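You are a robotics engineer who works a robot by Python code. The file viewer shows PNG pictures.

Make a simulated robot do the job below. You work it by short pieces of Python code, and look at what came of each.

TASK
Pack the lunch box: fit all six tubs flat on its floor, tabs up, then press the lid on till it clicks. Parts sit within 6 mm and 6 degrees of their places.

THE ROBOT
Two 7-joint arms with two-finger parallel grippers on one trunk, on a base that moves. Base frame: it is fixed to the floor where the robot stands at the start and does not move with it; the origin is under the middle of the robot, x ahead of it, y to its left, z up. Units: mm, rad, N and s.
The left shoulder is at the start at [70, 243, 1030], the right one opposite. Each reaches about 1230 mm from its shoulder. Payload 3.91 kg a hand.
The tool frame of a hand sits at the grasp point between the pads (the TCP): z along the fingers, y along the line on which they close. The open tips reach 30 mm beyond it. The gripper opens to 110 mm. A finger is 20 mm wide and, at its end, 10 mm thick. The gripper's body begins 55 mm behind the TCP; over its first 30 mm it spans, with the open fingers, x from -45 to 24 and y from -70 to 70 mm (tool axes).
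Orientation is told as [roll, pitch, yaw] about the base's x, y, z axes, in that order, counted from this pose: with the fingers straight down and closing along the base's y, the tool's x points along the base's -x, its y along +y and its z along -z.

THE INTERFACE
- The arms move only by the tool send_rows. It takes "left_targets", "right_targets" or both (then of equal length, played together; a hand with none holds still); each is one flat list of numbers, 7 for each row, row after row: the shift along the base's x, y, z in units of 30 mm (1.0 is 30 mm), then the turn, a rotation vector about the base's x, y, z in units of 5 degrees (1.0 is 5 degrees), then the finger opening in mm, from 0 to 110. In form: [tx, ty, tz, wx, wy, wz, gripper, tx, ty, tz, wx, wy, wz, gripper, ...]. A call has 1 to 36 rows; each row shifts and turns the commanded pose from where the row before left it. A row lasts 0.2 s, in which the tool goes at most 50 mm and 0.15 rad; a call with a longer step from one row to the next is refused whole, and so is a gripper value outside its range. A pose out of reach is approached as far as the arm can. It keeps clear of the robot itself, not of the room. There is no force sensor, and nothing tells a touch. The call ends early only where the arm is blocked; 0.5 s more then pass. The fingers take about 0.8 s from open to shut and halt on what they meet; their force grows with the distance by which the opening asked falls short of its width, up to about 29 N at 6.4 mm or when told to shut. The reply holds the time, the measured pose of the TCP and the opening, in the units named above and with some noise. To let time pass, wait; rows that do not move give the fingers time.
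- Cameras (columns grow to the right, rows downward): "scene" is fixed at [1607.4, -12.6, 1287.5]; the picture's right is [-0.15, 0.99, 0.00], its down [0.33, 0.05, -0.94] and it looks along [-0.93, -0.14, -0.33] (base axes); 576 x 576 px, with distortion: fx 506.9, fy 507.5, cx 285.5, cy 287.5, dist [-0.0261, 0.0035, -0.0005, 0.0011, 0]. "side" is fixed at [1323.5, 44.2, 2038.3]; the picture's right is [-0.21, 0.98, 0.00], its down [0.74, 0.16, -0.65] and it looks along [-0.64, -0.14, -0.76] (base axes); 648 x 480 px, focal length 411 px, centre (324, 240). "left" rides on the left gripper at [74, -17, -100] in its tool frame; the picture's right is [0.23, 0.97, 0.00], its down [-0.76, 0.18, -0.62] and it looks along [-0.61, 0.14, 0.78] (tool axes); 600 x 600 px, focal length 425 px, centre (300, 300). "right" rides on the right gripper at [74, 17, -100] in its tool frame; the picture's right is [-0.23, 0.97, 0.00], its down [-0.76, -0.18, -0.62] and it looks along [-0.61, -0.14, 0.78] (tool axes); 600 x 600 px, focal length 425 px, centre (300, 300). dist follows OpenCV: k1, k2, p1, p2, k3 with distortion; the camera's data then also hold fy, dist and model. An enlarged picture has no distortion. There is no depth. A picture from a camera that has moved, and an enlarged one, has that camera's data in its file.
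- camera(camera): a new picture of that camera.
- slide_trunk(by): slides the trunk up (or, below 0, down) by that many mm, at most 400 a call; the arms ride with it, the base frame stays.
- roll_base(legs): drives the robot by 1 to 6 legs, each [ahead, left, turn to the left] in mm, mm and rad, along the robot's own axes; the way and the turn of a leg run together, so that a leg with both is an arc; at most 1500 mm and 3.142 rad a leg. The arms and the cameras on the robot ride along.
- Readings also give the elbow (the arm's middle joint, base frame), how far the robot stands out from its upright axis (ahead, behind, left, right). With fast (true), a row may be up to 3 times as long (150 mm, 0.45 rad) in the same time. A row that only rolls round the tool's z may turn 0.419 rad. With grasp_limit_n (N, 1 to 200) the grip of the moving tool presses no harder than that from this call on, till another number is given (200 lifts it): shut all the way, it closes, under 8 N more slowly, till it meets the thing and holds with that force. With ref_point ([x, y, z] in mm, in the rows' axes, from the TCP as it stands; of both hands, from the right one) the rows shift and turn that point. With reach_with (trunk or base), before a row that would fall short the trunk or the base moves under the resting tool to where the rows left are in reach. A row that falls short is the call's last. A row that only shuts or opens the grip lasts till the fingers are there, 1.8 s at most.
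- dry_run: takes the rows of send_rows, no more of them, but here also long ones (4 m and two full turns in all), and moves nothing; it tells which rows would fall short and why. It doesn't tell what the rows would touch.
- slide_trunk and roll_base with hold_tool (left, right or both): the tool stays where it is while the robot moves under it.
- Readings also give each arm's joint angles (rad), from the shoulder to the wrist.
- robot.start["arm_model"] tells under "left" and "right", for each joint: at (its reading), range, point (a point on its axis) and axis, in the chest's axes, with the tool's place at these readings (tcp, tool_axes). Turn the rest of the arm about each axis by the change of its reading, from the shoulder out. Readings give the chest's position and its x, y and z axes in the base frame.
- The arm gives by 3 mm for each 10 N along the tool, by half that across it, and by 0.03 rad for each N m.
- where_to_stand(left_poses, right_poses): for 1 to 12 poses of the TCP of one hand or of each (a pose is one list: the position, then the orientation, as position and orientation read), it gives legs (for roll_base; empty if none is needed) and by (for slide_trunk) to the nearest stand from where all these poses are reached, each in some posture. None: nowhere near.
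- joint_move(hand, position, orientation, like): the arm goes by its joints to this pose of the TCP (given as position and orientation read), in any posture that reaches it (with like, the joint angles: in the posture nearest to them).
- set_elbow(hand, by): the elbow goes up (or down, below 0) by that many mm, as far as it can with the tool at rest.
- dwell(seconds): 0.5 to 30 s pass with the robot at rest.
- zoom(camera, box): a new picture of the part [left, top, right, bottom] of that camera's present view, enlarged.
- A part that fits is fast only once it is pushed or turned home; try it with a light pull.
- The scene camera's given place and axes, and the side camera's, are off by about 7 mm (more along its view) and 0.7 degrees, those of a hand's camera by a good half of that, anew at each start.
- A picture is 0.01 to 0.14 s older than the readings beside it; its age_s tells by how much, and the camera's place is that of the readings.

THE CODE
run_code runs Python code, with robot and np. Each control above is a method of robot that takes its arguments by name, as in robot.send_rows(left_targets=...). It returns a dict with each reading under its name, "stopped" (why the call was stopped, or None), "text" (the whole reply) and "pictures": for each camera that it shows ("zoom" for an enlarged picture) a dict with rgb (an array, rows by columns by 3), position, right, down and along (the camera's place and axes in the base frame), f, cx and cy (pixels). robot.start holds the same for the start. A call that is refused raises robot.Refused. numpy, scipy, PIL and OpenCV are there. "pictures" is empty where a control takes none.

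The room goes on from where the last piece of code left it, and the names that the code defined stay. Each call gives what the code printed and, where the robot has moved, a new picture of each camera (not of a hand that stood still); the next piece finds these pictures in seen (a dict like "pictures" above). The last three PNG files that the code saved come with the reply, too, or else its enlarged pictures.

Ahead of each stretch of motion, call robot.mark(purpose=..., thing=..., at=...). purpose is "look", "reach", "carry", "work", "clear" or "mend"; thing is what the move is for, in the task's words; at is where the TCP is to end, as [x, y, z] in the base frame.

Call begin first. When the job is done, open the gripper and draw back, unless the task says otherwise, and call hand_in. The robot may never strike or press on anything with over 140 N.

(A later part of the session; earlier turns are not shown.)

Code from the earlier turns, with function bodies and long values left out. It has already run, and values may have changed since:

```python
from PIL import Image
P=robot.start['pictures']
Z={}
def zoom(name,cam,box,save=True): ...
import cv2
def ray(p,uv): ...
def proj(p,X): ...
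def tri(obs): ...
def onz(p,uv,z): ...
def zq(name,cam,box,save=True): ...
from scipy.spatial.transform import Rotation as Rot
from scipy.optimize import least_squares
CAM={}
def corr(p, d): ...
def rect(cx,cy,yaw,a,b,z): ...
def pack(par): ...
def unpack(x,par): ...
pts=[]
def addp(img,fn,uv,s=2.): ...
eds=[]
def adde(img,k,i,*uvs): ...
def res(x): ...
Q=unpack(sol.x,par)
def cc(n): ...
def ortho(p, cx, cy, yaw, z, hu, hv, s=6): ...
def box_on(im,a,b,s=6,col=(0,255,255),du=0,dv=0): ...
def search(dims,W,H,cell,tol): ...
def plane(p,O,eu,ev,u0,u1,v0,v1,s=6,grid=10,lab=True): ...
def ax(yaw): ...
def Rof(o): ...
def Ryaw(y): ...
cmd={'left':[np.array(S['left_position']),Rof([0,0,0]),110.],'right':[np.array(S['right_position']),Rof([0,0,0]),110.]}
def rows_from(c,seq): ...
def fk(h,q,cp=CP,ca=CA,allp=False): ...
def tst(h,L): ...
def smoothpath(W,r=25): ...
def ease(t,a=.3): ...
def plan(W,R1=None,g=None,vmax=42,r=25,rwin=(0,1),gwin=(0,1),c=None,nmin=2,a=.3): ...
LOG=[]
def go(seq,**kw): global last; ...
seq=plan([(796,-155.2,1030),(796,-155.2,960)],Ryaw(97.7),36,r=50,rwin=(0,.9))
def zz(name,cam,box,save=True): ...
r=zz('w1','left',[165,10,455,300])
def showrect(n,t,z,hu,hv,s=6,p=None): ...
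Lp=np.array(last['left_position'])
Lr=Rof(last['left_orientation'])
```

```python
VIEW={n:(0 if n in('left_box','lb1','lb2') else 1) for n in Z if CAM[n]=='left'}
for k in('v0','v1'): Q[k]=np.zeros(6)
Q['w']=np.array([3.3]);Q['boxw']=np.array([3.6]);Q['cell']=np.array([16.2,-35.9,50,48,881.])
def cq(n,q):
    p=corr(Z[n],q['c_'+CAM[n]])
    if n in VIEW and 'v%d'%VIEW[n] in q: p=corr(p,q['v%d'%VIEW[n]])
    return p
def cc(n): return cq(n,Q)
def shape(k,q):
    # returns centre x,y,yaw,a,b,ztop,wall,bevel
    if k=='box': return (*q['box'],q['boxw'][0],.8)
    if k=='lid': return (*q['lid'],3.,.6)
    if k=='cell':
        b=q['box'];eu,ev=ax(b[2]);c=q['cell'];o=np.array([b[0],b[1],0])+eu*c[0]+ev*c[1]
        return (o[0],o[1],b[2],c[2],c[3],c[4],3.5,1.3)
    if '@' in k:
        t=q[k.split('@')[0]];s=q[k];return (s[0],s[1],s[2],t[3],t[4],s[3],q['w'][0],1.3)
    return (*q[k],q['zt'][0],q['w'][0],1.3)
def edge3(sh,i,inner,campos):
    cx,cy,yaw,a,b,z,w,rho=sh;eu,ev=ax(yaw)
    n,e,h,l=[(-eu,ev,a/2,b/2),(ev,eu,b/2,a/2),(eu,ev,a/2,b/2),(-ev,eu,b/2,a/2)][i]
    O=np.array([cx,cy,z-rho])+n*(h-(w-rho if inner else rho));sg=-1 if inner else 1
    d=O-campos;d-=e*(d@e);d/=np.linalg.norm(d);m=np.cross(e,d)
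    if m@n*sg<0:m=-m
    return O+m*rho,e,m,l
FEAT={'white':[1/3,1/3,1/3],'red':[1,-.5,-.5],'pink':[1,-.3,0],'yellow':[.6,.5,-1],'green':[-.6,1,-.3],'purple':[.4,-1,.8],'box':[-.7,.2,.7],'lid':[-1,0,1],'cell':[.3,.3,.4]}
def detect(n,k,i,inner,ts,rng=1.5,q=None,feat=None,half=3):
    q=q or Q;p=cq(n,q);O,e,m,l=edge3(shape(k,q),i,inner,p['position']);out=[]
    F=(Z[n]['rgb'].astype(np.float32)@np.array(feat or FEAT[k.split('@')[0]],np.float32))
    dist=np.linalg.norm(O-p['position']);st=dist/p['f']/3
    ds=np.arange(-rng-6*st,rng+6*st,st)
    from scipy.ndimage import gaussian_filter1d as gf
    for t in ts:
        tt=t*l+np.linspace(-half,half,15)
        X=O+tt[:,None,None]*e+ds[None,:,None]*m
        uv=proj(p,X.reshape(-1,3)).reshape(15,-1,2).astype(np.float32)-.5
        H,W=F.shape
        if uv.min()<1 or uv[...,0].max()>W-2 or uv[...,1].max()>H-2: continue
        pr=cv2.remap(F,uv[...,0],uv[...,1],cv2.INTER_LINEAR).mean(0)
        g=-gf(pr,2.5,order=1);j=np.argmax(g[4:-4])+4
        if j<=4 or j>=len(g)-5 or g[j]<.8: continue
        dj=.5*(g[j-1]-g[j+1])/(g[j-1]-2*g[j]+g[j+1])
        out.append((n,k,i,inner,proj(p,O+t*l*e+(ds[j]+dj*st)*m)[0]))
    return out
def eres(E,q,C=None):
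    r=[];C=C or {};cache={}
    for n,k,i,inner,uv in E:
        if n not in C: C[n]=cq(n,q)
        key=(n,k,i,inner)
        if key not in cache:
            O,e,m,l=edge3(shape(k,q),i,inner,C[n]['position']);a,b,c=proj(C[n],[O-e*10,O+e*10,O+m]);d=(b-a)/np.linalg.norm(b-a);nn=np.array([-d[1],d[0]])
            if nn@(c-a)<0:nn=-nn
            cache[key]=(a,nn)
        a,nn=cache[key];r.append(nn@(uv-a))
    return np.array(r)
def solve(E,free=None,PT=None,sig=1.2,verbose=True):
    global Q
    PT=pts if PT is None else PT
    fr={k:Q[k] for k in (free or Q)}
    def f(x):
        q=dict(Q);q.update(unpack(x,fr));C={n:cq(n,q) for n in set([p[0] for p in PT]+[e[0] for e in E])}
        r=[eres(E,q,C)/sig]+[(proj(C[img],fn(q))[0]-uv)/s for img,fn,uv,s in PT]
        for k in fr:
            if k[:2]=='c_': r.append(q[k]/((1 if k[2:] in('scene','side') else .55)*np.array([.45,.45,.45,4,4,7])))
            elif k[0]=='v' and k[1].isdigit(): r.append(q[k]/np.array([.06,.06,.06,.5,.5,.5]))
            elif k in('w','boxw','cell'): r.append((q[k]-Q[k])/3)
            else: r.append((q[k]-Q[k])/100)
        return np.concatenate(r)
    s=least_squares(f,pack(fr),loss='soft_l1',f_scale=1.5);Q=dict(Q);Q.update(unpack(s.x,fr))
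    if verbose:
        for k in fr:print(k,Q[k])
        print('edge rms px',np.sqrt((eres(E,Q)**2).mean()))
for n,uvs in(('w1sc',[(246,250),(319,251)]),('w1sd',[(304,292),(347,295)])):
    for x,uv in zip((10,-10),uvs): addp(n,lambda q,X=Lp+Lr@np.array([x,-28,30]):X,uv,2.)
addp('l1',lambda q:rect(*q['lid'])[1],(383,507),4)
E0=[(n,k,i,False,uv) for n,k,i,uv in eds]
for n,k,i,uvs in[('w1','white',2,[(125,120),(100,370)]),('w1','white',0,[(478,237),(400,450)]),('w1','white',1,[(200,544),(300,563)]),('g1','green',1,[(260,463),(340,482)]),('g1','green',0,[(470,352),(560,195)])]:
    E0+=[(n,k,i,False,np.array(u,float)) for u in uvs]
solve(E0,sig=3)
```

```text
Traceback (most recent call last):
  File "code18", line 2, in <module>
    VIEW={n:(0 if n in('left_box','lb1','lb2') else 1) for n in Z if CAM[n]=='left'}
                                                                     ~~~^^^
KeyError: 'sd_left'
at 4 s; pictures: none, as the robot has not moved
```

```python
CAM['sd_left']='side'
VIEW={n:(0 if n in('left_box','lb1','lb2') else 1) for n in Z if CAM.get(n)=='left'}
for k in('v0','v1'): Q[k]=np.zeros(6)
Q['w']=np.array([3.3]);Q['boxw']=np.array([3.6]);Q['cell']=np.array([16.2,-35.9,50,48,881.])
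def cq(n,q):
    p=corr(Z[n],q['c_'+CAM[n]])
    if n in VIEW and 'v%d'%VIEW[n] in q: p=corr(p,q['v%d'%VIEW[n]])
    return p
def cc(n): return cq(n,Q)
def shape(k,q):
    # returns centre x,y,yaw,a,b,ztop,wall,bevel
    if k=='box': return (*q['box'],q['boxw'][0],.8)
    if k=='lid': return (*q['lid'],3.,.6)
    if k=='cell':
        b=q['box'];eu,ev=ax(b[2]);c=q['cell'];o=np.array([b[0],b[1],0])+eu*c[0]+ev*c[1]
        return (o[0],o[1],b[2],c[2],c[3],c[4],3.5,1.3)
    if '@' in k:
        t=q[k.split('@')[0]];s=q[k];return (s[0],s[1],s[2],t[3],t[4],s[3],q['w'][0],1.3)
    return (*q[k],q['zt'][0],q['w'][0],1.3)
def edge3(sh,i,inner,campos):
    cx,cy,yaw,a,b,z,w,rho=sh;eu,ev=ax(yaw)
    n,e,h,l=[(-eu,ev,a/2,b/2),(ev,eu,b/2,a/2),(eu,ev,a/2,b/2),(-ev,eu,b/2,a/2)][i]
    O=np.array([cx,cy,z-rho])+n*(h-(w-rho if inner else rho));sg=-1 if inner else 1
    d=O-campos;d-=e*(d@e);d/=np.linalg.norm(d);m=np.cross(e,d)
    if m@n*sg<0:m=-m
    return O+m*rho,e,m,l
FEAT={'white':[1/3,1/3,1/3],'red':[1,-.5,-.5],'pink':[1,-.3,0],'yellow':[.6,.5,-1],'green':[-.6,1,-.3],'purple':[.4,-1,.8],'box':[-.7,.2,.7],'lid':[-1,0,1],'cell':[.3,.3,.4]}
from scipy.ndimage import gaussian_filter1d as gf
def detect(n,k,i,inner,ts,rng=1.5,q=None,feat=None,half=3):
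    q=q or Q;p=cq(n,q);O,e,m,l=edge3(shape(k,q),i,inner,p['position']);out=[]
    F=(Z[n]['rgb'].astype(np.float32)@np.array(feat or FEAT[k.split('@')[0]],np.float32))
    dist=np.linalg.norm(O-p['position']);st=dist/p['f']/3
    ds=np.arange(-rng-6*st,rng+6*st,st)
    for t in ts:
        tt=t*l+np.linspace(-half,half,15)
        X=O+tt[:,None,None]*e+ds[None,:,None]*m
        uv=proj(p,X.reshape(-1,3)).reshape(15,-1,2).astype(np.float32)-.5
        H,W=F.shape
        if uv.min()<1 or uv[...,0].max()>W-2 or uv[...,1].max()>H-2: continue
        pr=cv2.remap(F,np.ascontiguousarray(uv[...,0]),np.ascontiguousarray(uv[...,1]),cv2.INTER_LINEAR).mean(0)
        g=-gf(pr,2.5,order=1);j=np.argmax(g[4:-4])+4
        if j<=4 or j>=len(g)-5 or g[j]<.8: continue
        dj=.5*(g[j-1]-g[j+1])/(g[j-1]-2*g[j]+g[j+1])
        out.append((n,k,i,inner,proj(p,O+t*l*e+(ds[j]+dj*st)*m)[0]))
    return out
def eres(E,q,C=None):
    r=[];C=C or {};cache={}
    for n,k,i,inner,uv in E:
        if n not in C: C[n]=cq(n,q)
        key=(n,k,i,inner)
        if key not in cache:
            O,e,m,l=edge3(shape(k,q),i,inner,C[n]['position']);a,b,c=proj(C[n],[O-e*10,O+e*10,O+m]);d=(b-a)/np.linalg.norm(b-a);nn=np.array([-d[1],d[0]])
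            if nn@(c-a)<0:nn=-nn
            cache[key]=(a,nn)
        a,nn=cache[key];r.append(nn@(uv-a))
    return np.array(r)
def solve(E,free=None,PT=None,sig=1.2,verbose=True):
    global Q
    PT=pts if PT is None else PT
    fr={k:Q[k] for k in (free or Q)}
    def f(x):
        q=dict(Q);q.update(unpack(x,fr));C={n:cq(n,q) for n in set([p[0] for p in PT]+[e[0] for e in E])}
        r=[eres(E,q,C)/sig]+[(proj(C[img],fn(q))[0]-uv)/s for img,fn,uv,s in PT]
        for k in fr:
            if k[:2]=='c_': r.append(q[k]/((1 if k[2:] in('scene','side') else .55)*np.array([.45,.45,.45,4,4,7])))
            elif k[0]=='v' and k[1].isdigit(): r.append(q[k]/np.array([.06,.06,.06,.5,.5,.5]))
            elif k in('w','boxw','cell'): r.append((q[k]-Q[k])/3)
            else: r.append((q[k]-Q[k])/100)
        return np.concatenate(r)
    s=least_squares(f,pack(fr),loss='soft_l1',f_scale=1.5,x_scale='jac',max_nfev=25);Q=dict(Q);Q.update(unpack(s.x,fr))
    if verbose:
        for k in fr:print(k,Q[k])
        print('edge rms px',np.sqrt((eres(E,Q)**2).mean()))
for n,uvs in(('w1sc',[(246,250),(319,251)]),('w1sd',[(304,292),(347,295)])):
    for x,uv in zip((10,-10),uvs): addp(n,lambda q,X=Lp+Lr@np.array([x,-28,30]):X,uv,2.)
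addp('l1',lambda q:rect(*q['lid'])[1],(383,507),4)
E0=[(n,k,i,False,uv) for n,k,i,uv in eds]
for n,k,i,uvs in[('w1','white',2,[(125,120),(100,370)]),('w1','white',0,[(478,237),(400,450)]),('w1','white',1,[(200,544),(300,563)]),('g1','green',1,[(260,463),(340,482)]),('g1','green',0,[(470,352),(560,195)])]:
    E0+=[(n,k,i,False,np.array(u,float)) for u in uvs]
for n in Z:
    if n not in CAM:
        CAM[n]=[c for c in P if np.allclose(Z[n]['position'],P[c]['position'],atol=3)][0]
solve(E0,sig=3)
```

```text
c_scene [ 0.42  0.03 -0.11 -8.27  7.35  3.83]
c_right [-0.12  0.05  0.01  0.38  1.82  1.29]
c_left [ 0.14 -0.07 -0.01  0.87 -1.49 -3.46]
c_side [ 0.39 -0.06 -0.45  1.38 -1.09  0.1 ]
box [763.11 139.43  -6.68 169.22 238.77 879.28]
lid [ 970.35 -248.71    7.34  178.05  246.73  888.53]
zt [883.31 897.73]
red [ 717.35 -400.96    7.31   77.11   71.9 ]
yellow [ 666.46 -236.9     7.75   39.64  120.72]
green [ 727.28 -244.38    7.71   39.36  126.78]
pink [ 827.96 -402.5     8.07   88.39   54.98]
purple [ 812.4  -283.41    7.92   52.08  119.89]
white [ 796.61 -155.05    7.83   70.79  104.11]
v0 [ 0.   -0.01 -0.01 -0.17  0.02 -0.03]
v1 [ 0.01  0.01  0.01  0.21 -0.09 -0.02]
w [3.3]
boxw [3.6]
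cell [ 16.2 -35.9  50.   48.  881. ]
edge rms px 1.1627324071567842
at 4 s; pictures: none, as the robot has not moved
```

```python
T5=[-.7,-.35,0,.35,.7];T4=[-.75,-.5,.5,.75];T3=[-.5,0,.5]
def collect():
    E=[]
    for n,ks in(('sd_t1',['red','pink','purple','green','yellow']),('sd_t2',['purple','green','yellow','white'])):
        for k in ks:
            E+=detect(n,k,0,False,T4)+detect(n,k,3,False,T3)+detect(n,k,2,True,T4)+detect(n,k,1,True,T3)
    for n,k in(('r_t1','red'),('right_tubs','pink')):
        E+=detect(n,k,0,True,T3 if k=='red' else[-.5,0,.4])+detect(n,k,3,True,T5)+detect(n,k,2,False,[-.6,-.3,0,.2])+detect(n,k,1,False,[-.7,-.35,0,.3] if k=='red' else [.3,.5,.7])
    E+=detect('w1','white',0,False,[-.8,-.5,-.2,.1,.3],2.5)+detect('w1','white',2,False,[-.8,-.5,-.2,.1,.3],2.5)+detect('w1','white',1,False,[-.6,-.3,0,.3],2.5)+detect('w1','white',3,True,[-.6,-.3,0,.3,.6],2.5)
    E+=detect('g1','green',0,False,[.3,.5,.7,.85])+detect('g1','green',1,False,[-.4,0,.4])+detect('g1','green',2,True,[0,.25,.5,.7])+detect('g1','yellow',1,False,[0,.4])
    E+=detect('sc_t1','red',0,False,[-.7,-.5,.4,.7])+detect('sc_t1','red',3,False,T3)+detect('sc_t1','pink',3,False,T3)+detect('sc_t1','pink',0,False,[.3,.6],feat=[0,1,1])+detect('sc_t1','purple',0,False,[-.8,-.6])+detect('sc_t1','purple',3,False,T3)
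    E+=detect('sc_t2','yellow',0,False,T4)+detect('sc_t2','green',0,False,T4)+detect('sc_t2','white',0,False,T4)+detect('sc_t2','white',3,False,T3)+detect('sc_t2','white',1,False,T3)+detect('sc_t2','green',3,False,T3)+detect('sc_t2','yellow',3,False,T3)+detect('sc_t2','purple',0,False,[.5,.8])
    E+=detect('sc_t1','red',2,True,T4)+detect('sc_t1','pink',2,True,T3)+detect('sc_t1','purple',2,True,[-.8,-.6,-.4])+detect('sc_t2','green',2,True,T4)+detect('sc_t2','yellow',2,True,[.3,.5,.75])
    LUM=[.33,.33,.33]
    E+=detect('left_box','box',0,True,T5,feat=LUM)+detect('left_box','box',2,False,T5)+detect('left_box','box',1,True,T5,feat=LUM)+detect('left_box','box',3,True,T5,feat=LUM)
    E+=detect('scene_box','box',0,False,T5)+detect('sb1','box',0,False,[-.8,-.4,0])+detect('side_box','box',0,False,T5)
    E+=detect('side_box','box',1,True,T5,feat=LUM)+detect('side_box','box',3,True,T5,feat=LUM)+detect('sb1','box',1,True,T5,feat=LUM)
    for i in range(4):
        E+=detect('side_lid','lid',i,False,T5) if i in(0,3) else detect('side_lid','lid',i,True,T5)
        E+=detect('scene_lid','lid',i,False,T5) if i in(0,3) else detect('scene_lid','lid',i,True,T5)
    E+=detect('l1','lid',1,False,[-.9,-.8,-.7,-.6])+detect('l1','lid',0,True,[.5,.6,.7,.8,.9])
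    return E
def overlay(n,E,ks=None):
    im=np.ascontiguousarray(Z[n]['rgb']).copy()
    for e in E:
        if e[0]==n: cv2.circle(im,tuple(int(round((x-.5)*16)) for x in e[4]),24,(0,255,255) if not e[3] else(255,0,0),-1,cv2.LINE_AA,4)
    return im
E=collect();print(len(E))
PTS=[(a,b,c,d*2) for a,b,c,d in pts if a not in('side_tubs',)]
solve(E,PT=PTS,verbose=False);E=collect();solve(E,PT=PTS)
r=eres(E,Q);import collections
D=collections.defaultdict(list)
for e,x in zip(E,r):D[e[:4]].append(round(float(x),1))
for k,v in D.items():
    if np.abs(v).max()>1.5:print(k,v)
Image.fromarray(np.hstack([overlay('w1',E),overlay('left_box',E)])).save('a.png')
Image.fromarray(np.hstack([overlay('sd_t1',E),overlay('side_box',E)])).save('b.png')
```

```text
314
c_scene [ 0.44  0.03 -0.07 -8.1   7.58  3.9 ]
c_right [-0.15  0.07 -0.1  -0.27  1.85  1.61]
c_left [ 0.11  0.    0.09 -0.14 -1.68 -3.92]
c_side [ 0.37 -0.02 -0.38  1.07 -1.17  0.14]
box [764.36 139.    -6.79 170.77 239.01 879.73]
lid [ 970.85 -248.89    7.15  178.88  246.81  889.13]
zt [883.68 898.27]
red [ 718.05 -401.2     7.01   76.34   70.44]
yellow [ 667.5  -236.66    7.06   40.3   118.33]
green [ 728.64 -244.04    7.1    42.4   126.3 ]
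pink [ 828.79 -402.63    7.08   90.31   54.54]
purple [ 814.06 -283.62    7.14   54.53  118.41]
white [ 798.   -154.8     7.09   70.59  102.44]
v0 [ 0.01 -0.   -0.01 -0.08 -0.02 -0.07]
v1 [-0.    0.    0.01  0.07 -0.06  0.02]
w [3.57]
boxw [3.32]
cell [ 16.2 -35.9  50.   48.  881. ]
edge rms px 0.1634731489415978
at 4 s; pictures: a.png, b.png
```

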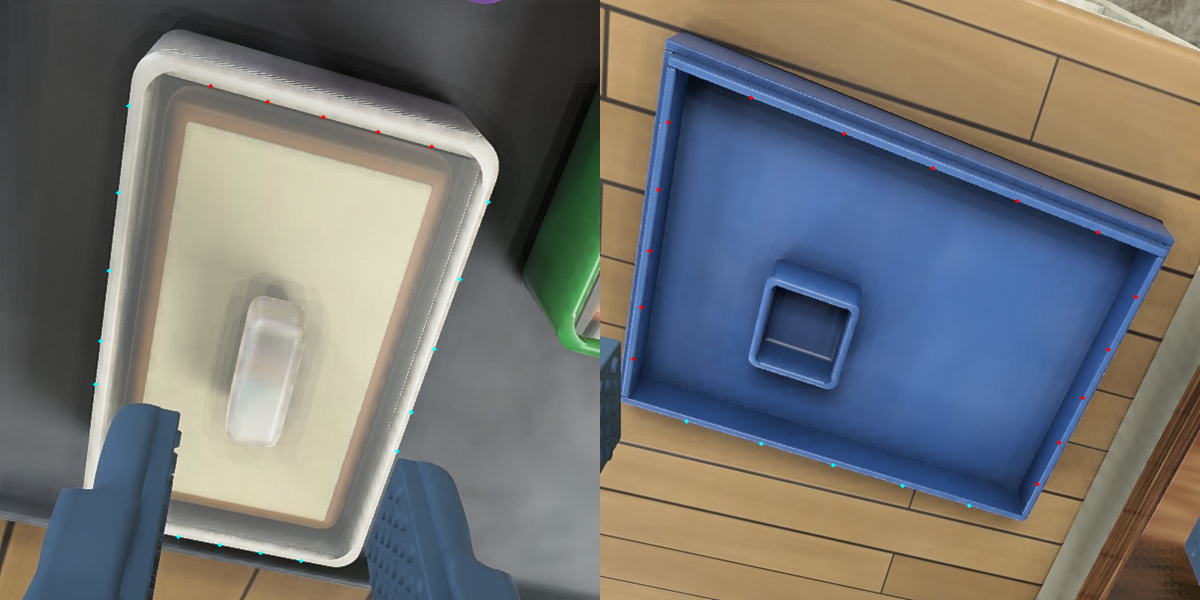

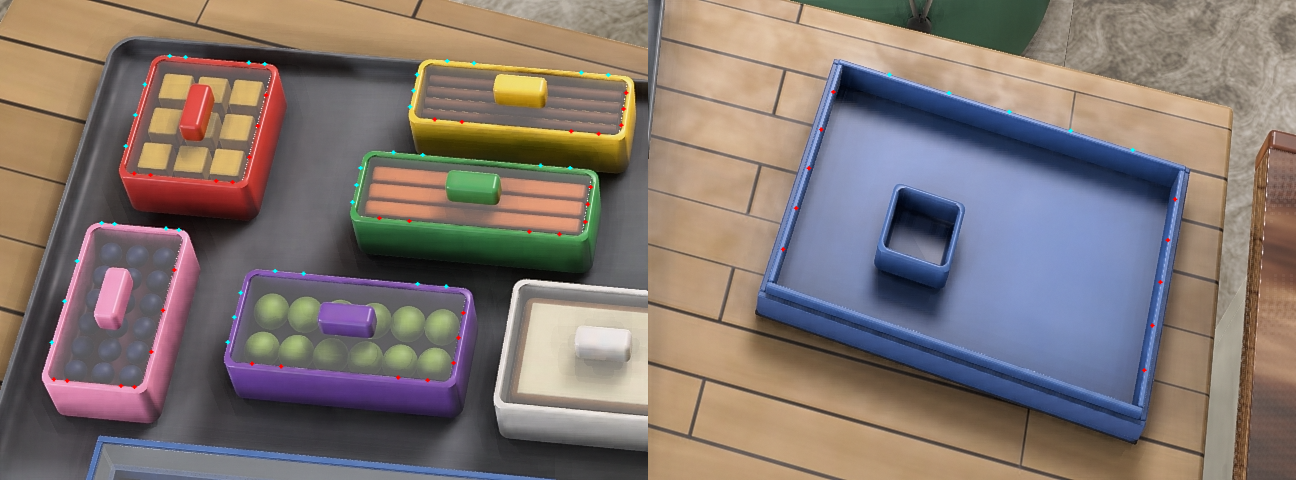

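```python
Ecell=[]
def cellE():
    E=[]
    E+=detect('lb2','cell',0,True,T3,2)+detect('lb2','cell',2,False,T3,2)+detect('lb2','cell',1,False,T3,2)+detect('lb2','cell',3,False,T3,2)
    E+=detect('sb1','cell',2,True,T3,2.5)+detect('side_box','cell',2,True,T3,2.5)+detect('side_box','cell',1,True,T3,2)+detect('side_box','cell',3,True,T3,2)
    return E
Ecell=cellE();solve(Ecell,free=['cell'],PT=[]);Ecell=cellE();solve(Ecell,free=['cell'],PT=[]);print(eres(Ecell,Q))
Image.fromarray(np.hstack([overlay('lb2',Ecell)[:576],overlay('sb1',Ecell)])).save('a.png')
def meas(r=None):
    r=r or last;return np.array(r['left_position']),Rof(r['left_orientation'])
e=meas()[0]-cmd['left'][0]
tgt=np.array([798.0,-154.8,915.3])
r=go(plan([tgt-e*np.array([1,1,.7])],Ryaw(97.15),28,vmax=20))
zz('w2','left',[130,0,500,370]);zz('w2sc','scene',[232,285,328,381]);
```

```text
cell [ 15.03 -35.78  49.37  47.91 881.91]
edge rms px 0.553637452234707
cell [ 15.03 -35.79  49.37  47.92 881.91]
edge rms px 0.5760799399365539
[-0.    0.    0.   -0.11 -0.1  -0.1   0.27  0.25  0.12 -0.11 -0.01  0.01  0.18  0.19  0.22 -0.4  -0.62 -0.81  1.01  1.04  0.72 -0.88  1.5  -0.89]
rows 4 stopped None t 6.0 pos [ 797.6 -154.5  915.4] err [-2.5   1.6   1.43] roterr deg [ 0.26  0.21 -0.03] gap 28.1 q [1.827, 0.187, -1.761, 1.464, -1.309, 1.461, -0.208] elbow [590.5, 308.6, 1159.3] chest [9.4, -3.3, 1028.6]
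at 6 s; pictures: scene, left, side, a.png, w2.png, w2sc.png
```

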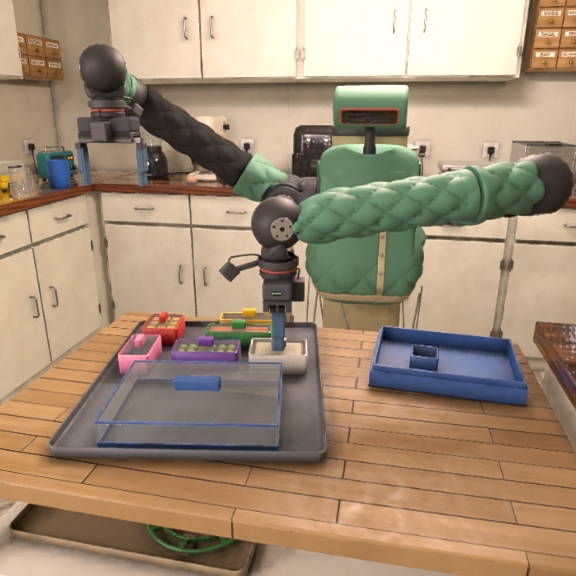

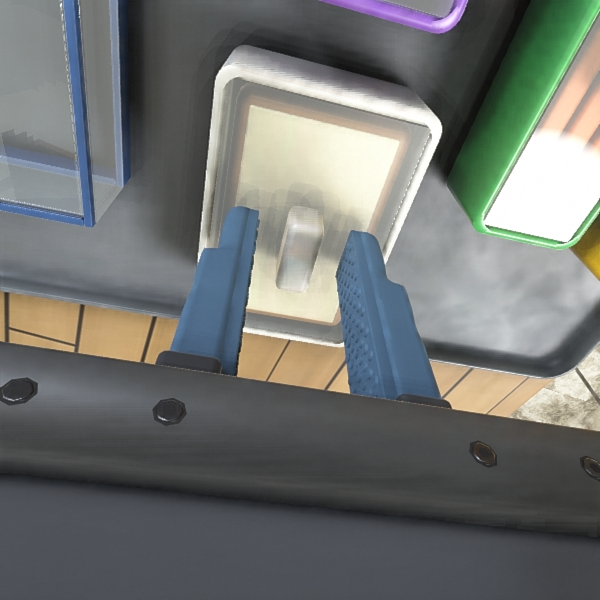

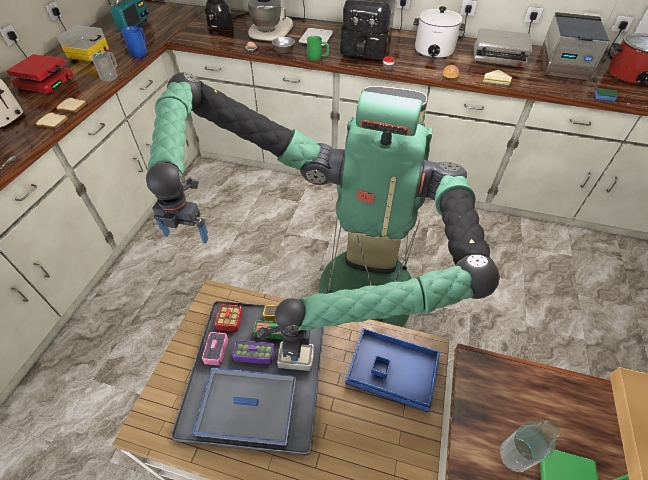

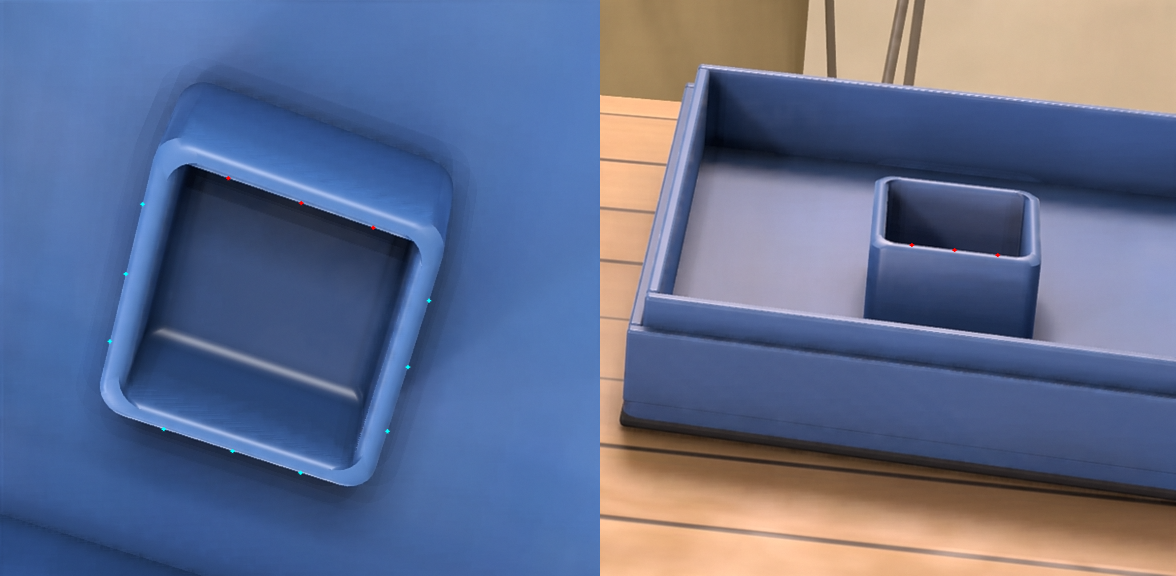

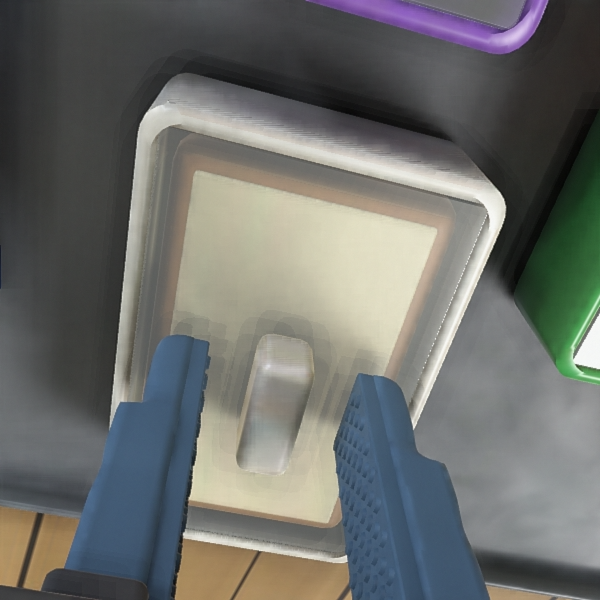

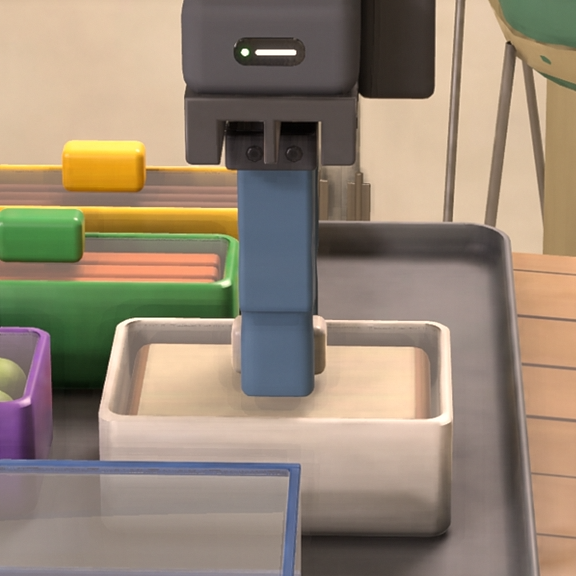

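```python
def newview(names):
    i=max(VIEW.values())+1;Q['v%d'%i]=np.zeros(6)
    for n in names: VIEW[n]=i
    p,R=meas();print('view',i,'mount seen',R.T@(Z[names[0]]['position']-p))
    return 'v%d'%i
zz('g2','left',[420,0,600,270],False);zz('l2','left',[0,0,250,250],False)
newview(['w2','g2','l2'])
def col2(rng):
    return detect('w2','white',0,False,[-.8,-.55,-.3,-.15],rng)+detect('w2','white',2,False,[-.8,-.55,-.3,-.1],rng)+detect('w2','white',1,False,[-.4,0,.3],rng)+detect('w2','white',3,True,[-.6,-.3,0,.3,.6],rng)+\
      detect('g2','green',1,False,[-.4,0,.4],rng)+detect('g2','green',2,True,[0,.25,.5,.7],rng)+detect('w2','purple',1,False,[-.6,-.3,0],rng)+detect('l2','lid',1,False,[-.9,-.8,-.7,-.6],rng)+detect('l2','lid',0,True,[.5,.6,.7,.8,.9],rng)
E2=col2(2);print(np.round(eres(E2,Q),1))
Lp,Lr=meas()
for x,uv in zip((10,-10),[(241,396),(314,397)]): PTS.append(('w2sc',lambda q,X=Lp+Lr@np.array([x,-24,30]):X,np.array(uv,float),3.))
solve(E+E2+Ecell,PT=PTS,sig=.6);print(np.round(eres(E2,Q),1))
print([proj(cc(a),b(Q))[0]-c for a,b,c,d in PTS[-2:]])
print('finger corners',proj(cc('w2'),[Lp+Lr@np.array([10,y,30]) for y in(-14.7,14.7)]))
```

```text
view 2 mount seen [  73.88  -17.52 -100.92]
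[-4.3 -4.3 -4.2 -4.1  3.7  3.6  3.5  3.3 -0.8 -0.7 -0.6  1.5  1.5  1.6  1.6  1.6  0.7  0.7  0.7 -7.  -6.7 -6.4  1.4  1.4 -0.4 -0.3 -0.2  4.5  4.3
  4.2  4. ]
c_scene [ 0.46  0.07 -0.06 -8.61  8.04  3.14]
c_right [-0.13  0.11 -0.1  -0.25  2.3   2.01]
c_left [-0.04  0.06  0.12 -0.59 -2.   -4.25]
c_side [ 0.31 -0.01 -0.37  0.92 -1.99 -0.26]
box [765.35 139.14  -6.8  171.36 239.52 879.75]
lid [ 971.33 -248.84    7.1   178.98  246.88  889.03]
zt [883.72 898.29]
red [ 718.56 -401.      7.03   76.3    70.4 ]
yellow [ 668.06 -236.37    7.06   40.26  118.32]
green [ 729.2  -243.79    7.1    42.38  126.3 ]
pink [ 829.29 -402.43    7.09   90.27   54.51]
purple [ 814.59 -283.47    7.14   54.49  118.32]
white [ 798.54 -154.57    7.06   70.54  102.4 ]
v0 [-0.   -0.   -0.02 -0.2   0.05 -0.16]
v1 [ 0.01 -0.01  0.03 -0.24 -0.24  0.32]
w [3.53]
boxw [3.43]
cell [ 14.94 -35.94  49.45  47.98 882.05]
v2 [-0.01  0.02 -0.    0.47  0.09 -0.2 ]
edge rms px 0.1781440186616962
[ 0.1 -0.  -0.   0.  -0.   0.   0.1  0.1 -0.2 -0.1 -0.1  0.   0.   0.1  0.1  0.1  0.  -0.  -0.  -0.  -0.   0.  -0.1 -0.1 -0.1  0.   0.  -0.1 -0.
  0.1  0.1]
[array([1.92, 0.9 ]), array([-2.26,  0.43])]
finger corners [[220.42 341.09]
 [353.42 368.79]]
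at 6 s; pictures: 050_zoom.png, 051_zoom.png
```

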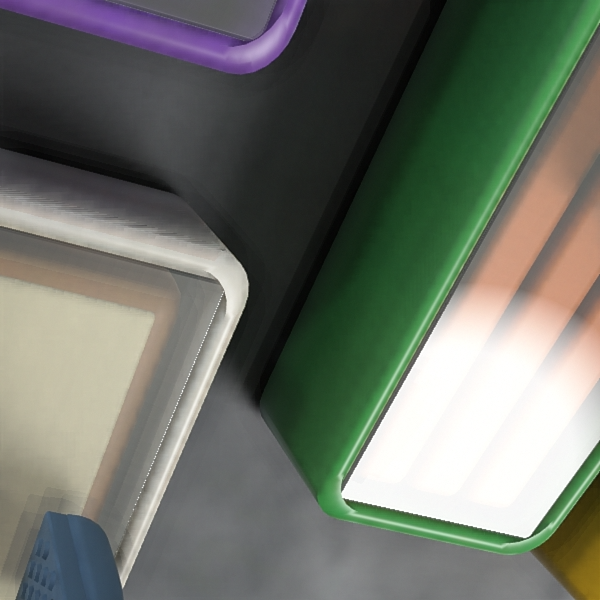

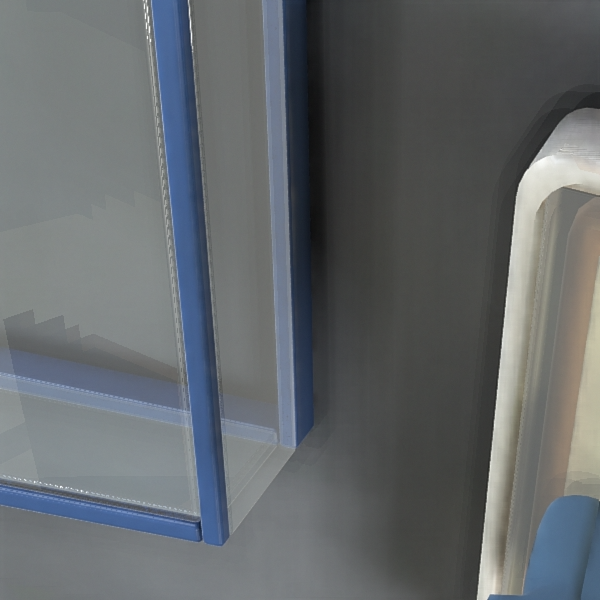

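```python
def boxpt(u,v,z=0):
    b=Q['box'];eu,ev=ax(b[2]);return np.array([b[0],b[1],z])+eu*u+ev*v
def tobox(p):
    b=Q['box'];eu,ev=ax(b[2]);d=np.array([p[0]-b[0],p[1]-b[1],0]);return np.array([d@eu,d@ev])
OFF=np.array([-2.3,1.45,1.6])
def grip(g):
    p,R,_=cmd['left'];return go([(p,R,g)])
grip(0)
zz('w3','left',[130,0,500,370],False);newview(['w3'])
tg=boxpt(-46,-62.5,958)
robot.mark(purpose='carry',thing='white tub',at=list(boxpt(-46,-64.3,918)))
p0=cmd['left'][0]
r=go(plan([[p0[0],p0[1],978],tg-OFF+[0,0,22],tg-OFF],Ryaw(90+Q['box'][2]),r=[30,18],vmax=36,rwin=(.2,.85)))
zz('w4','left',[100,0,520,420]);zz('w4sc','scene',[362,290,462,390]);zz('w4sd','side',[335,310,443,390]);newview(['w4'])
```

```text
rows 1 stopped None t 6.6 pos [ 797.5 -154.4  915.8] err [-2.6   1.7   1.83] roterr deg [-0.16  0.38 -0.09] gap 11.3 q [1.826, 0.19, -1.758, 1.466, -1.309, 1.457, -0.208] elbow [593.7, 307.1, 1160.9] chest [9.3, -3.3, 1028.7]
view 3 mount seen [  73.25  -16.34 -101.17]
rows 13 stopped None t 9.6 pos [712.   81.6 959.3] err [-2.57  0.52  2.9 ] roterr deg [-0.06 -0.05  0.22] gap 11.3 q [1.897, 0.653, -1.735, 1.906, -1.325, 1.517, -0.459] elbow [500.9, 543.0, 1167.2] chest [8.1, -2.6, 1030.0]
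view 4 mount seen [  73.07  -17.67 -100.71]
at 10 s; pictures: scene, left, side, w4.png, w4sc.png, w4sd.png
```

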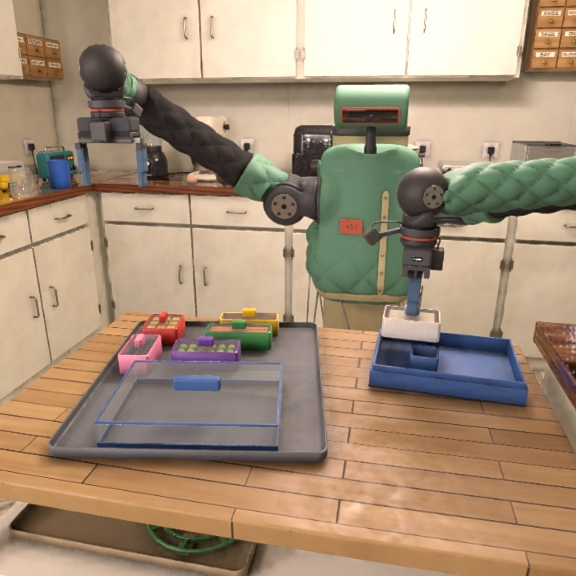

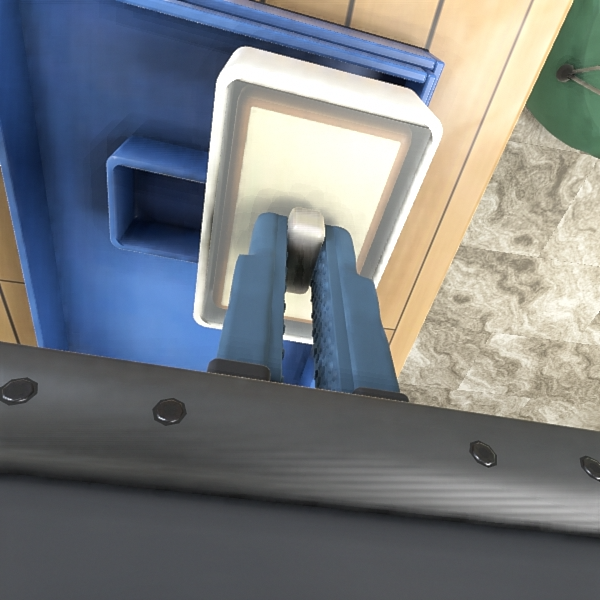

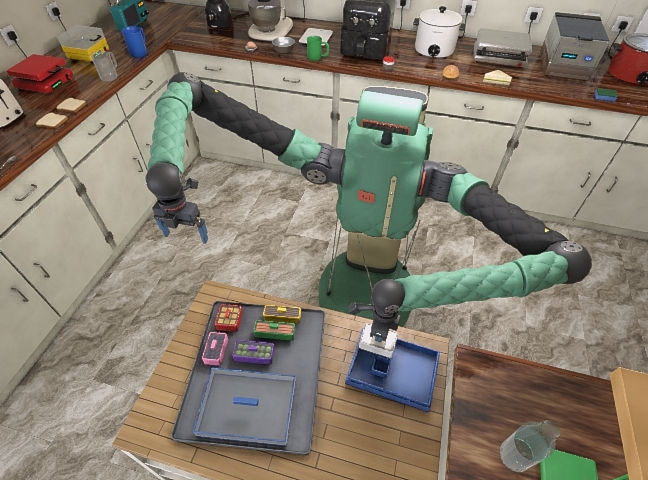

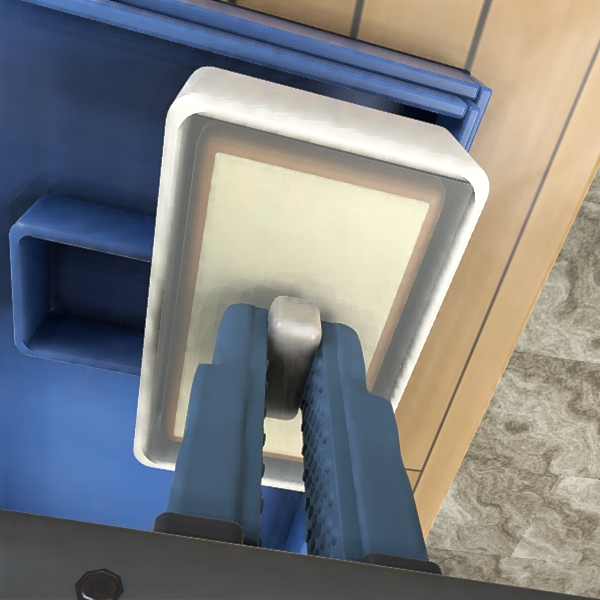

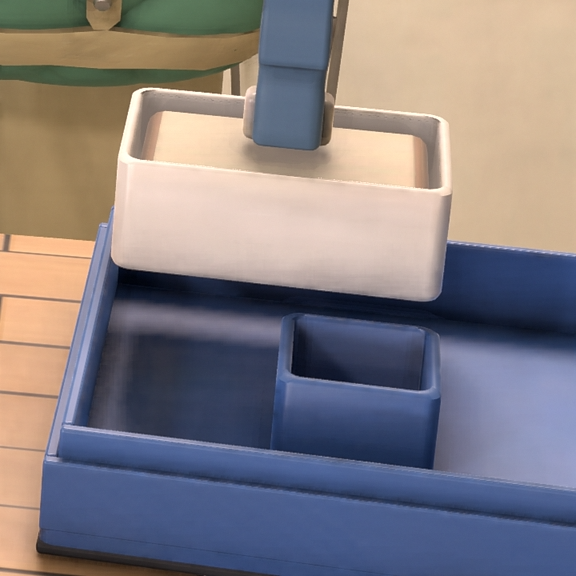

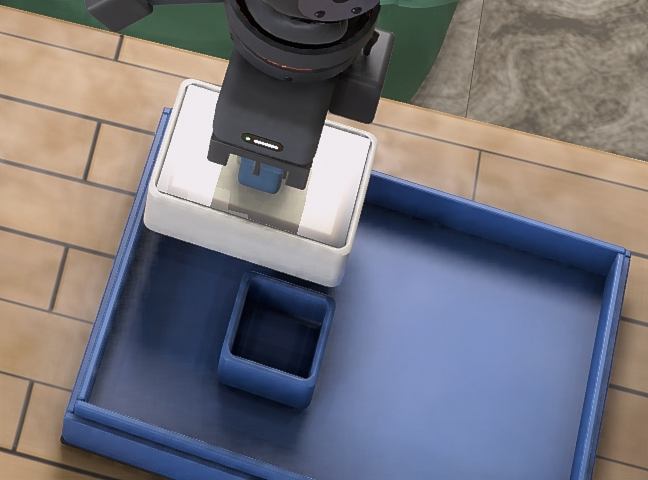

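```python
def shape(k,q):
    if k=='box': return (*q['box'],q['boxw'][0],.8,0,0)
    if k=='lid': return (*q['lid'],3.,.6,0,0)
    if k=='cell':
        b=q['box'];eu,ev=ax(b[2]);c=q['cell'];o=np.array([b[0],b[1],0])+eu*c[0]+ev*c[1]
        return (o[0],o[1],b[2],c[2],c[3],c[4],3.5,1.3,0,0)
    if '@' in k:
        n=k.split('@')[0];t=q[n];s=q[k];return (s[0],s[1],s[2],t[3],t[4],s[3],*((3.,.6) if n=='lid' else(q['w'][0],1.3)),*(s[4:6] if len(s)>4 else(0,0)))
    return (*q[k],q['zt'][0],q['w'][0],1.3,0,0)
def frame(sh):
    eu,ev=ax(sh[2]);R=Rot.from_rotvec(np.radians(sh[8]*eu+sh[9]*ev)).as_matrix()
    return np.array([sh[0],sh[1],sh[5]]),R@eu,R@ev,R[:,2]
def edge3(sh,i,inner,campos):
    cx,cy,yaw,a,b,z,w,rho=sh[:8];C,eu,ev,ez=frame(sh)
    n,e,h,l=[(-eu,ev,a/2,b/2),(ev,eu,b/2,a/2),(eu,ev,a/2,b/2),(-ev,eu,b/2,a/2)][i]
    O=C-rho*ez+n*(h-(w-rho if inner else rho));sg=-1 if inner else 1
    d=O-campos;d-=e*(d@e);d/=np.linalg.norm(d);m=np.cross(e,d)
    if m@n*sg<0:m=-m
    return O+m*rho,e,m,l
zz('w4a','left',[0,0,300,300],False);zz('w4b','left',[330,10,480,160],False);VIEW['w4a']=VIEW['w4b']=VIEW['w4']
Lp,Lr=meas()
Q['white@4']=np.array([Lp[0],Lp[1],Q['box'][2],Lp[2]-31.7,0,0])
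LUM=[.33,.33,.33];WH=[.7,.3,0];WB=[0,0,1]
def col4(g):
    k='white@4'
    E=detect('w4',k,0,False,[-.8,-.55,-.3,-.1],g,feat=WB)+detect('w4',k,2,False,[-.8,-.4,0,.4,.8],g,feat=WH)+detect('w4',k,1,False,[-.05,.05,.72],g,feat=WH,half=1.5)+detect('w4',k,3,True,[-.6,-.3,0,.3,.6],g)
    E+=detect('w4sc',k,0,False,[-.7,-.5,.5,.7],g,feat=WB)+detect('w4sc',k,3,False,T3,g,feat=WB)+detect('w4sc',k,2,True,[-.8,.8],g)
    E+=detect('w4sd',k,3,False,T3,g,feat=WH)+detect('w4sd',k,0,False,[-.75,.8],g,feat=WB)
    E+=detect('w4','box',3,True,[-.85,-.75,-.3,-.1,.1,.3],g,feat=LUM)+detect('w4a','box',3,True,[0,.2,.4],g,feat=LUM)+detect('w4a','box',2,False,[-.1,0,.1,.2],g)+detect('w4b','box',0,True,[-.9,-.85],g,feat=LUM,half=2)
    E+=detect('w4a','cell',2,False,T3,g)+detect('w4a','cell',1,False,[0,.3,.6],g)+detect('w4a','cell',3,True,[0,.3,.6],g)
    return E
E4=col4(2.5);solve(E4,free=['white@4','v4'],PT=[],sig=.6);E4=col4(1.2)
EALL=E+E2+Ecell+E4
solve(EALL,PT=PTS,sig=.6,free=[k for k in Q if k!='v3'])
def report(E,th=0):
    D=collections.defaultdict(list)
    for e,x in zip(E,eres(E,Q)):D[e[:4]].append(round(float(x),1))
    for k,v in D.items():
        if np.abs(v).max()>th:print(k,v)
report(E4)
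print('tub in box',tobox(Q['white@4']),'tcp',tobox(Lp))
Image.fromarray(np.hstack([overlay('w4',E4),overlay('w4a',E4)])).save('a.png');Image.fromarray(np.hstack([overlay('w4b',E4)[:576],overlay('w4sc',E4)])).save('b.png')
```

```text
white@4 [713.48  81.25  -6.69 926.77  -0.07  -0.45]
v4 [ 0.05 -0.04  0.04  0.29 -0.62 -0.47]
edge rms px 1.4762984423401382
c_scene [ 0.51  0.07 -0.07 -8.7   8.77  2.99]
c_right [-0.17  0.09 -0.13 -0.71  1.93  1.19]
c_left [-0.07  0.07  0.13 -0.27 -2.3  -4.39]
c_side [ 0.38  0.05 -0.4  -0.32 -1.17 -2.1 ]
box [765.04 139.73  -6.79 171.65 240.03 879.66]
lid [ 971.32 -248.89    7.11  179.26  246.98  888.8 ]
zt [883.57 898.06]
red [ 718.11 -401.28    7.05   76.23   70.29]
yellow [ 667.47 -236.51    7.08   40.15  118.29]
green [ 728.73 -243.94    7.12   42.25  126.25]
pink [ 829.03 -402.66    7.12   90.23   54.34]
purple [ 814.31 -283.63    7.15   54.39  118.23]
white [ 798.23 -154.59    7.07   70.63  102.35]
v0 [-0.    0.01 -0.02 -0.13  0.01 -0.09]
v1 [ 0.01 -0.01  0.02 -0.28 -0.07  0.29]
w [3.34]
boxw [3.65]
cell [ 15.04 -35.97  49.47  47.9  881.93]
v2 [-0.01  0.02 -0.01  0.43  0.24 -0.16]
v4 [ 0.   -0.02  0.02 -0.   -0.28 -0.09]
white@4 [713.32  81.67  -6.65 926.8   -0.16  -0.54]
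edge rms px 0.2753139467603395
('w4', 'white@4', 0, False) [0.2, 0.2, 0.2, 0.2]
('w4', 'white@4', 2, False) [0.1, 0.2, 0.2, 0.0, -0.0]
('w4', 'white@4', 1, False) [-0.4]
('w4', 'white@4', 3, True) [-0.1, -0.0, -0.1, -0.0, -0.1]
('w4sc', 'white@4', 0, False) [-0.1, -0.0, 0.0, 0.0]
('w4sc', 'white@4', 3, False) [0.0, -0.2, -0.4]
('w4sc', 'white@4', 2, True) [0.1, 0.2]
('w4sd', 'white@4', 3, False) [-0.4, -0.0, -0.2]
('w4sd', 'white@4', 0, False) [-0.6, -0.1]
('w4', 'box', 3, True) [0.5, -3.8, 0.3, 0.1, 0.1]
('w4a', 'box', 3, True) [0.2, 0.1]
('w4a', 'cell', 2, False) [-0.0, 0.0, 0.1]
('w4a', 'cell', 1, False) [-0.8, -1.2]
('w4a', 'cell', 3, True) [0.5, 0.5, 0.4]
tub in box [-44.5  -63.77] tcp [-45.8 -64. ]
at 10 s; pictures: a.png, b.png
```

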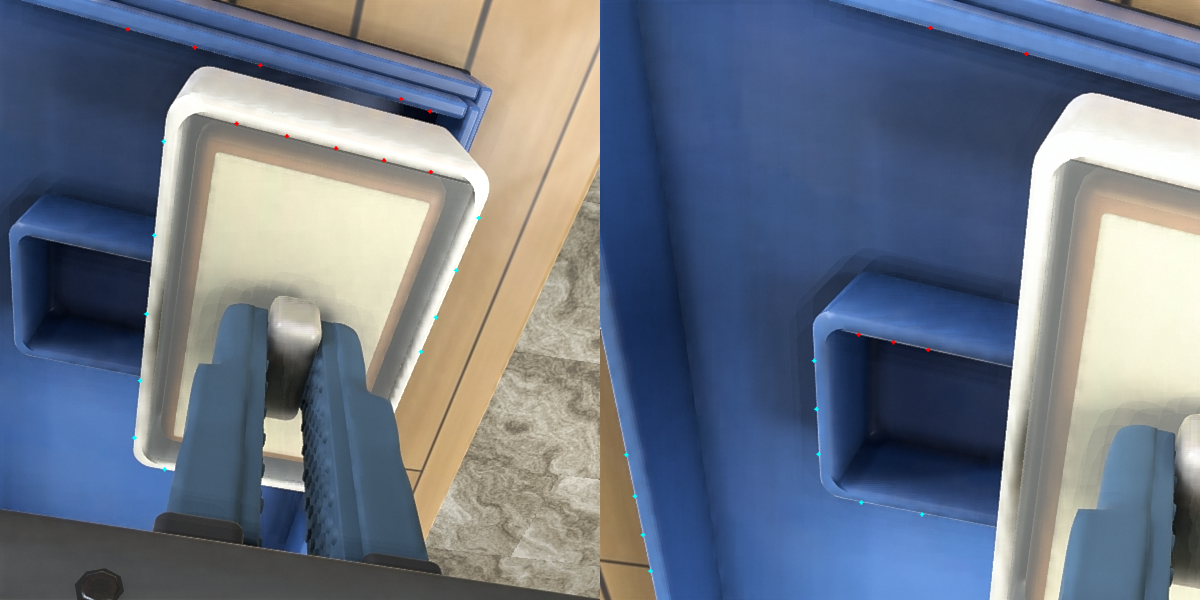

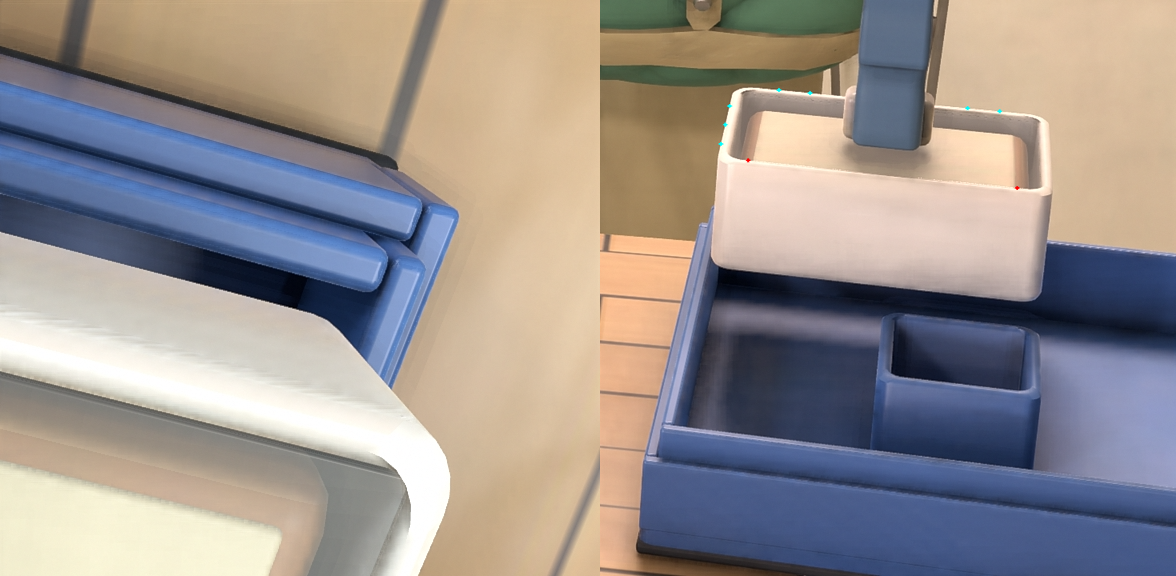

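```python
def lower(du,dv,dyaw,dz,du2=0,dv2=0,steps=(.06,.16,.32,.55,.78,.94,1)):
    p,R,g=cmd['left'];eu,ev=ax(Q['box'][2]);R1=Rot.from_rotvec([0,0,np.radians(dyaw)]).as_matrix()@R
    seq=[]
    for f in steps:
        h=np.clip((f-.3)/.7,0,1)
        seq.append((p+eu*(du+du2*h)+ev*(dv+dv2*h)+[0,0,-dz*f],R1,g))
    return go(seq)
r=lower(-1.6,0,-.14,41.8,0,-.4)
zz('w5','left',[100,0,520,420]);zz('w5sc','scene',[362,290,462,390]);zz('w5sd','side',[335,310,443,390]);newview(['w5'])
```

```text
rows 7 stopped None t 11.3 pos [711.4  82.5 919.9] err [-1.53  1.63  5.3 ] roterr deg [ 0.04 -0.12 -0.04] gap 11.3 q [1.861, 0.654, -1.765, 1.922, -1.368, 1.475, -0.457] elbow [503.3, 542.5, 1152.5] chest [7.3, -2.3, 1032.3]
view 5 mount seen [  74.04  -16.74 -103.54]
at 11 s; pictures: scene, left, side, w5.png, w5sc.png, w5sd.png
```

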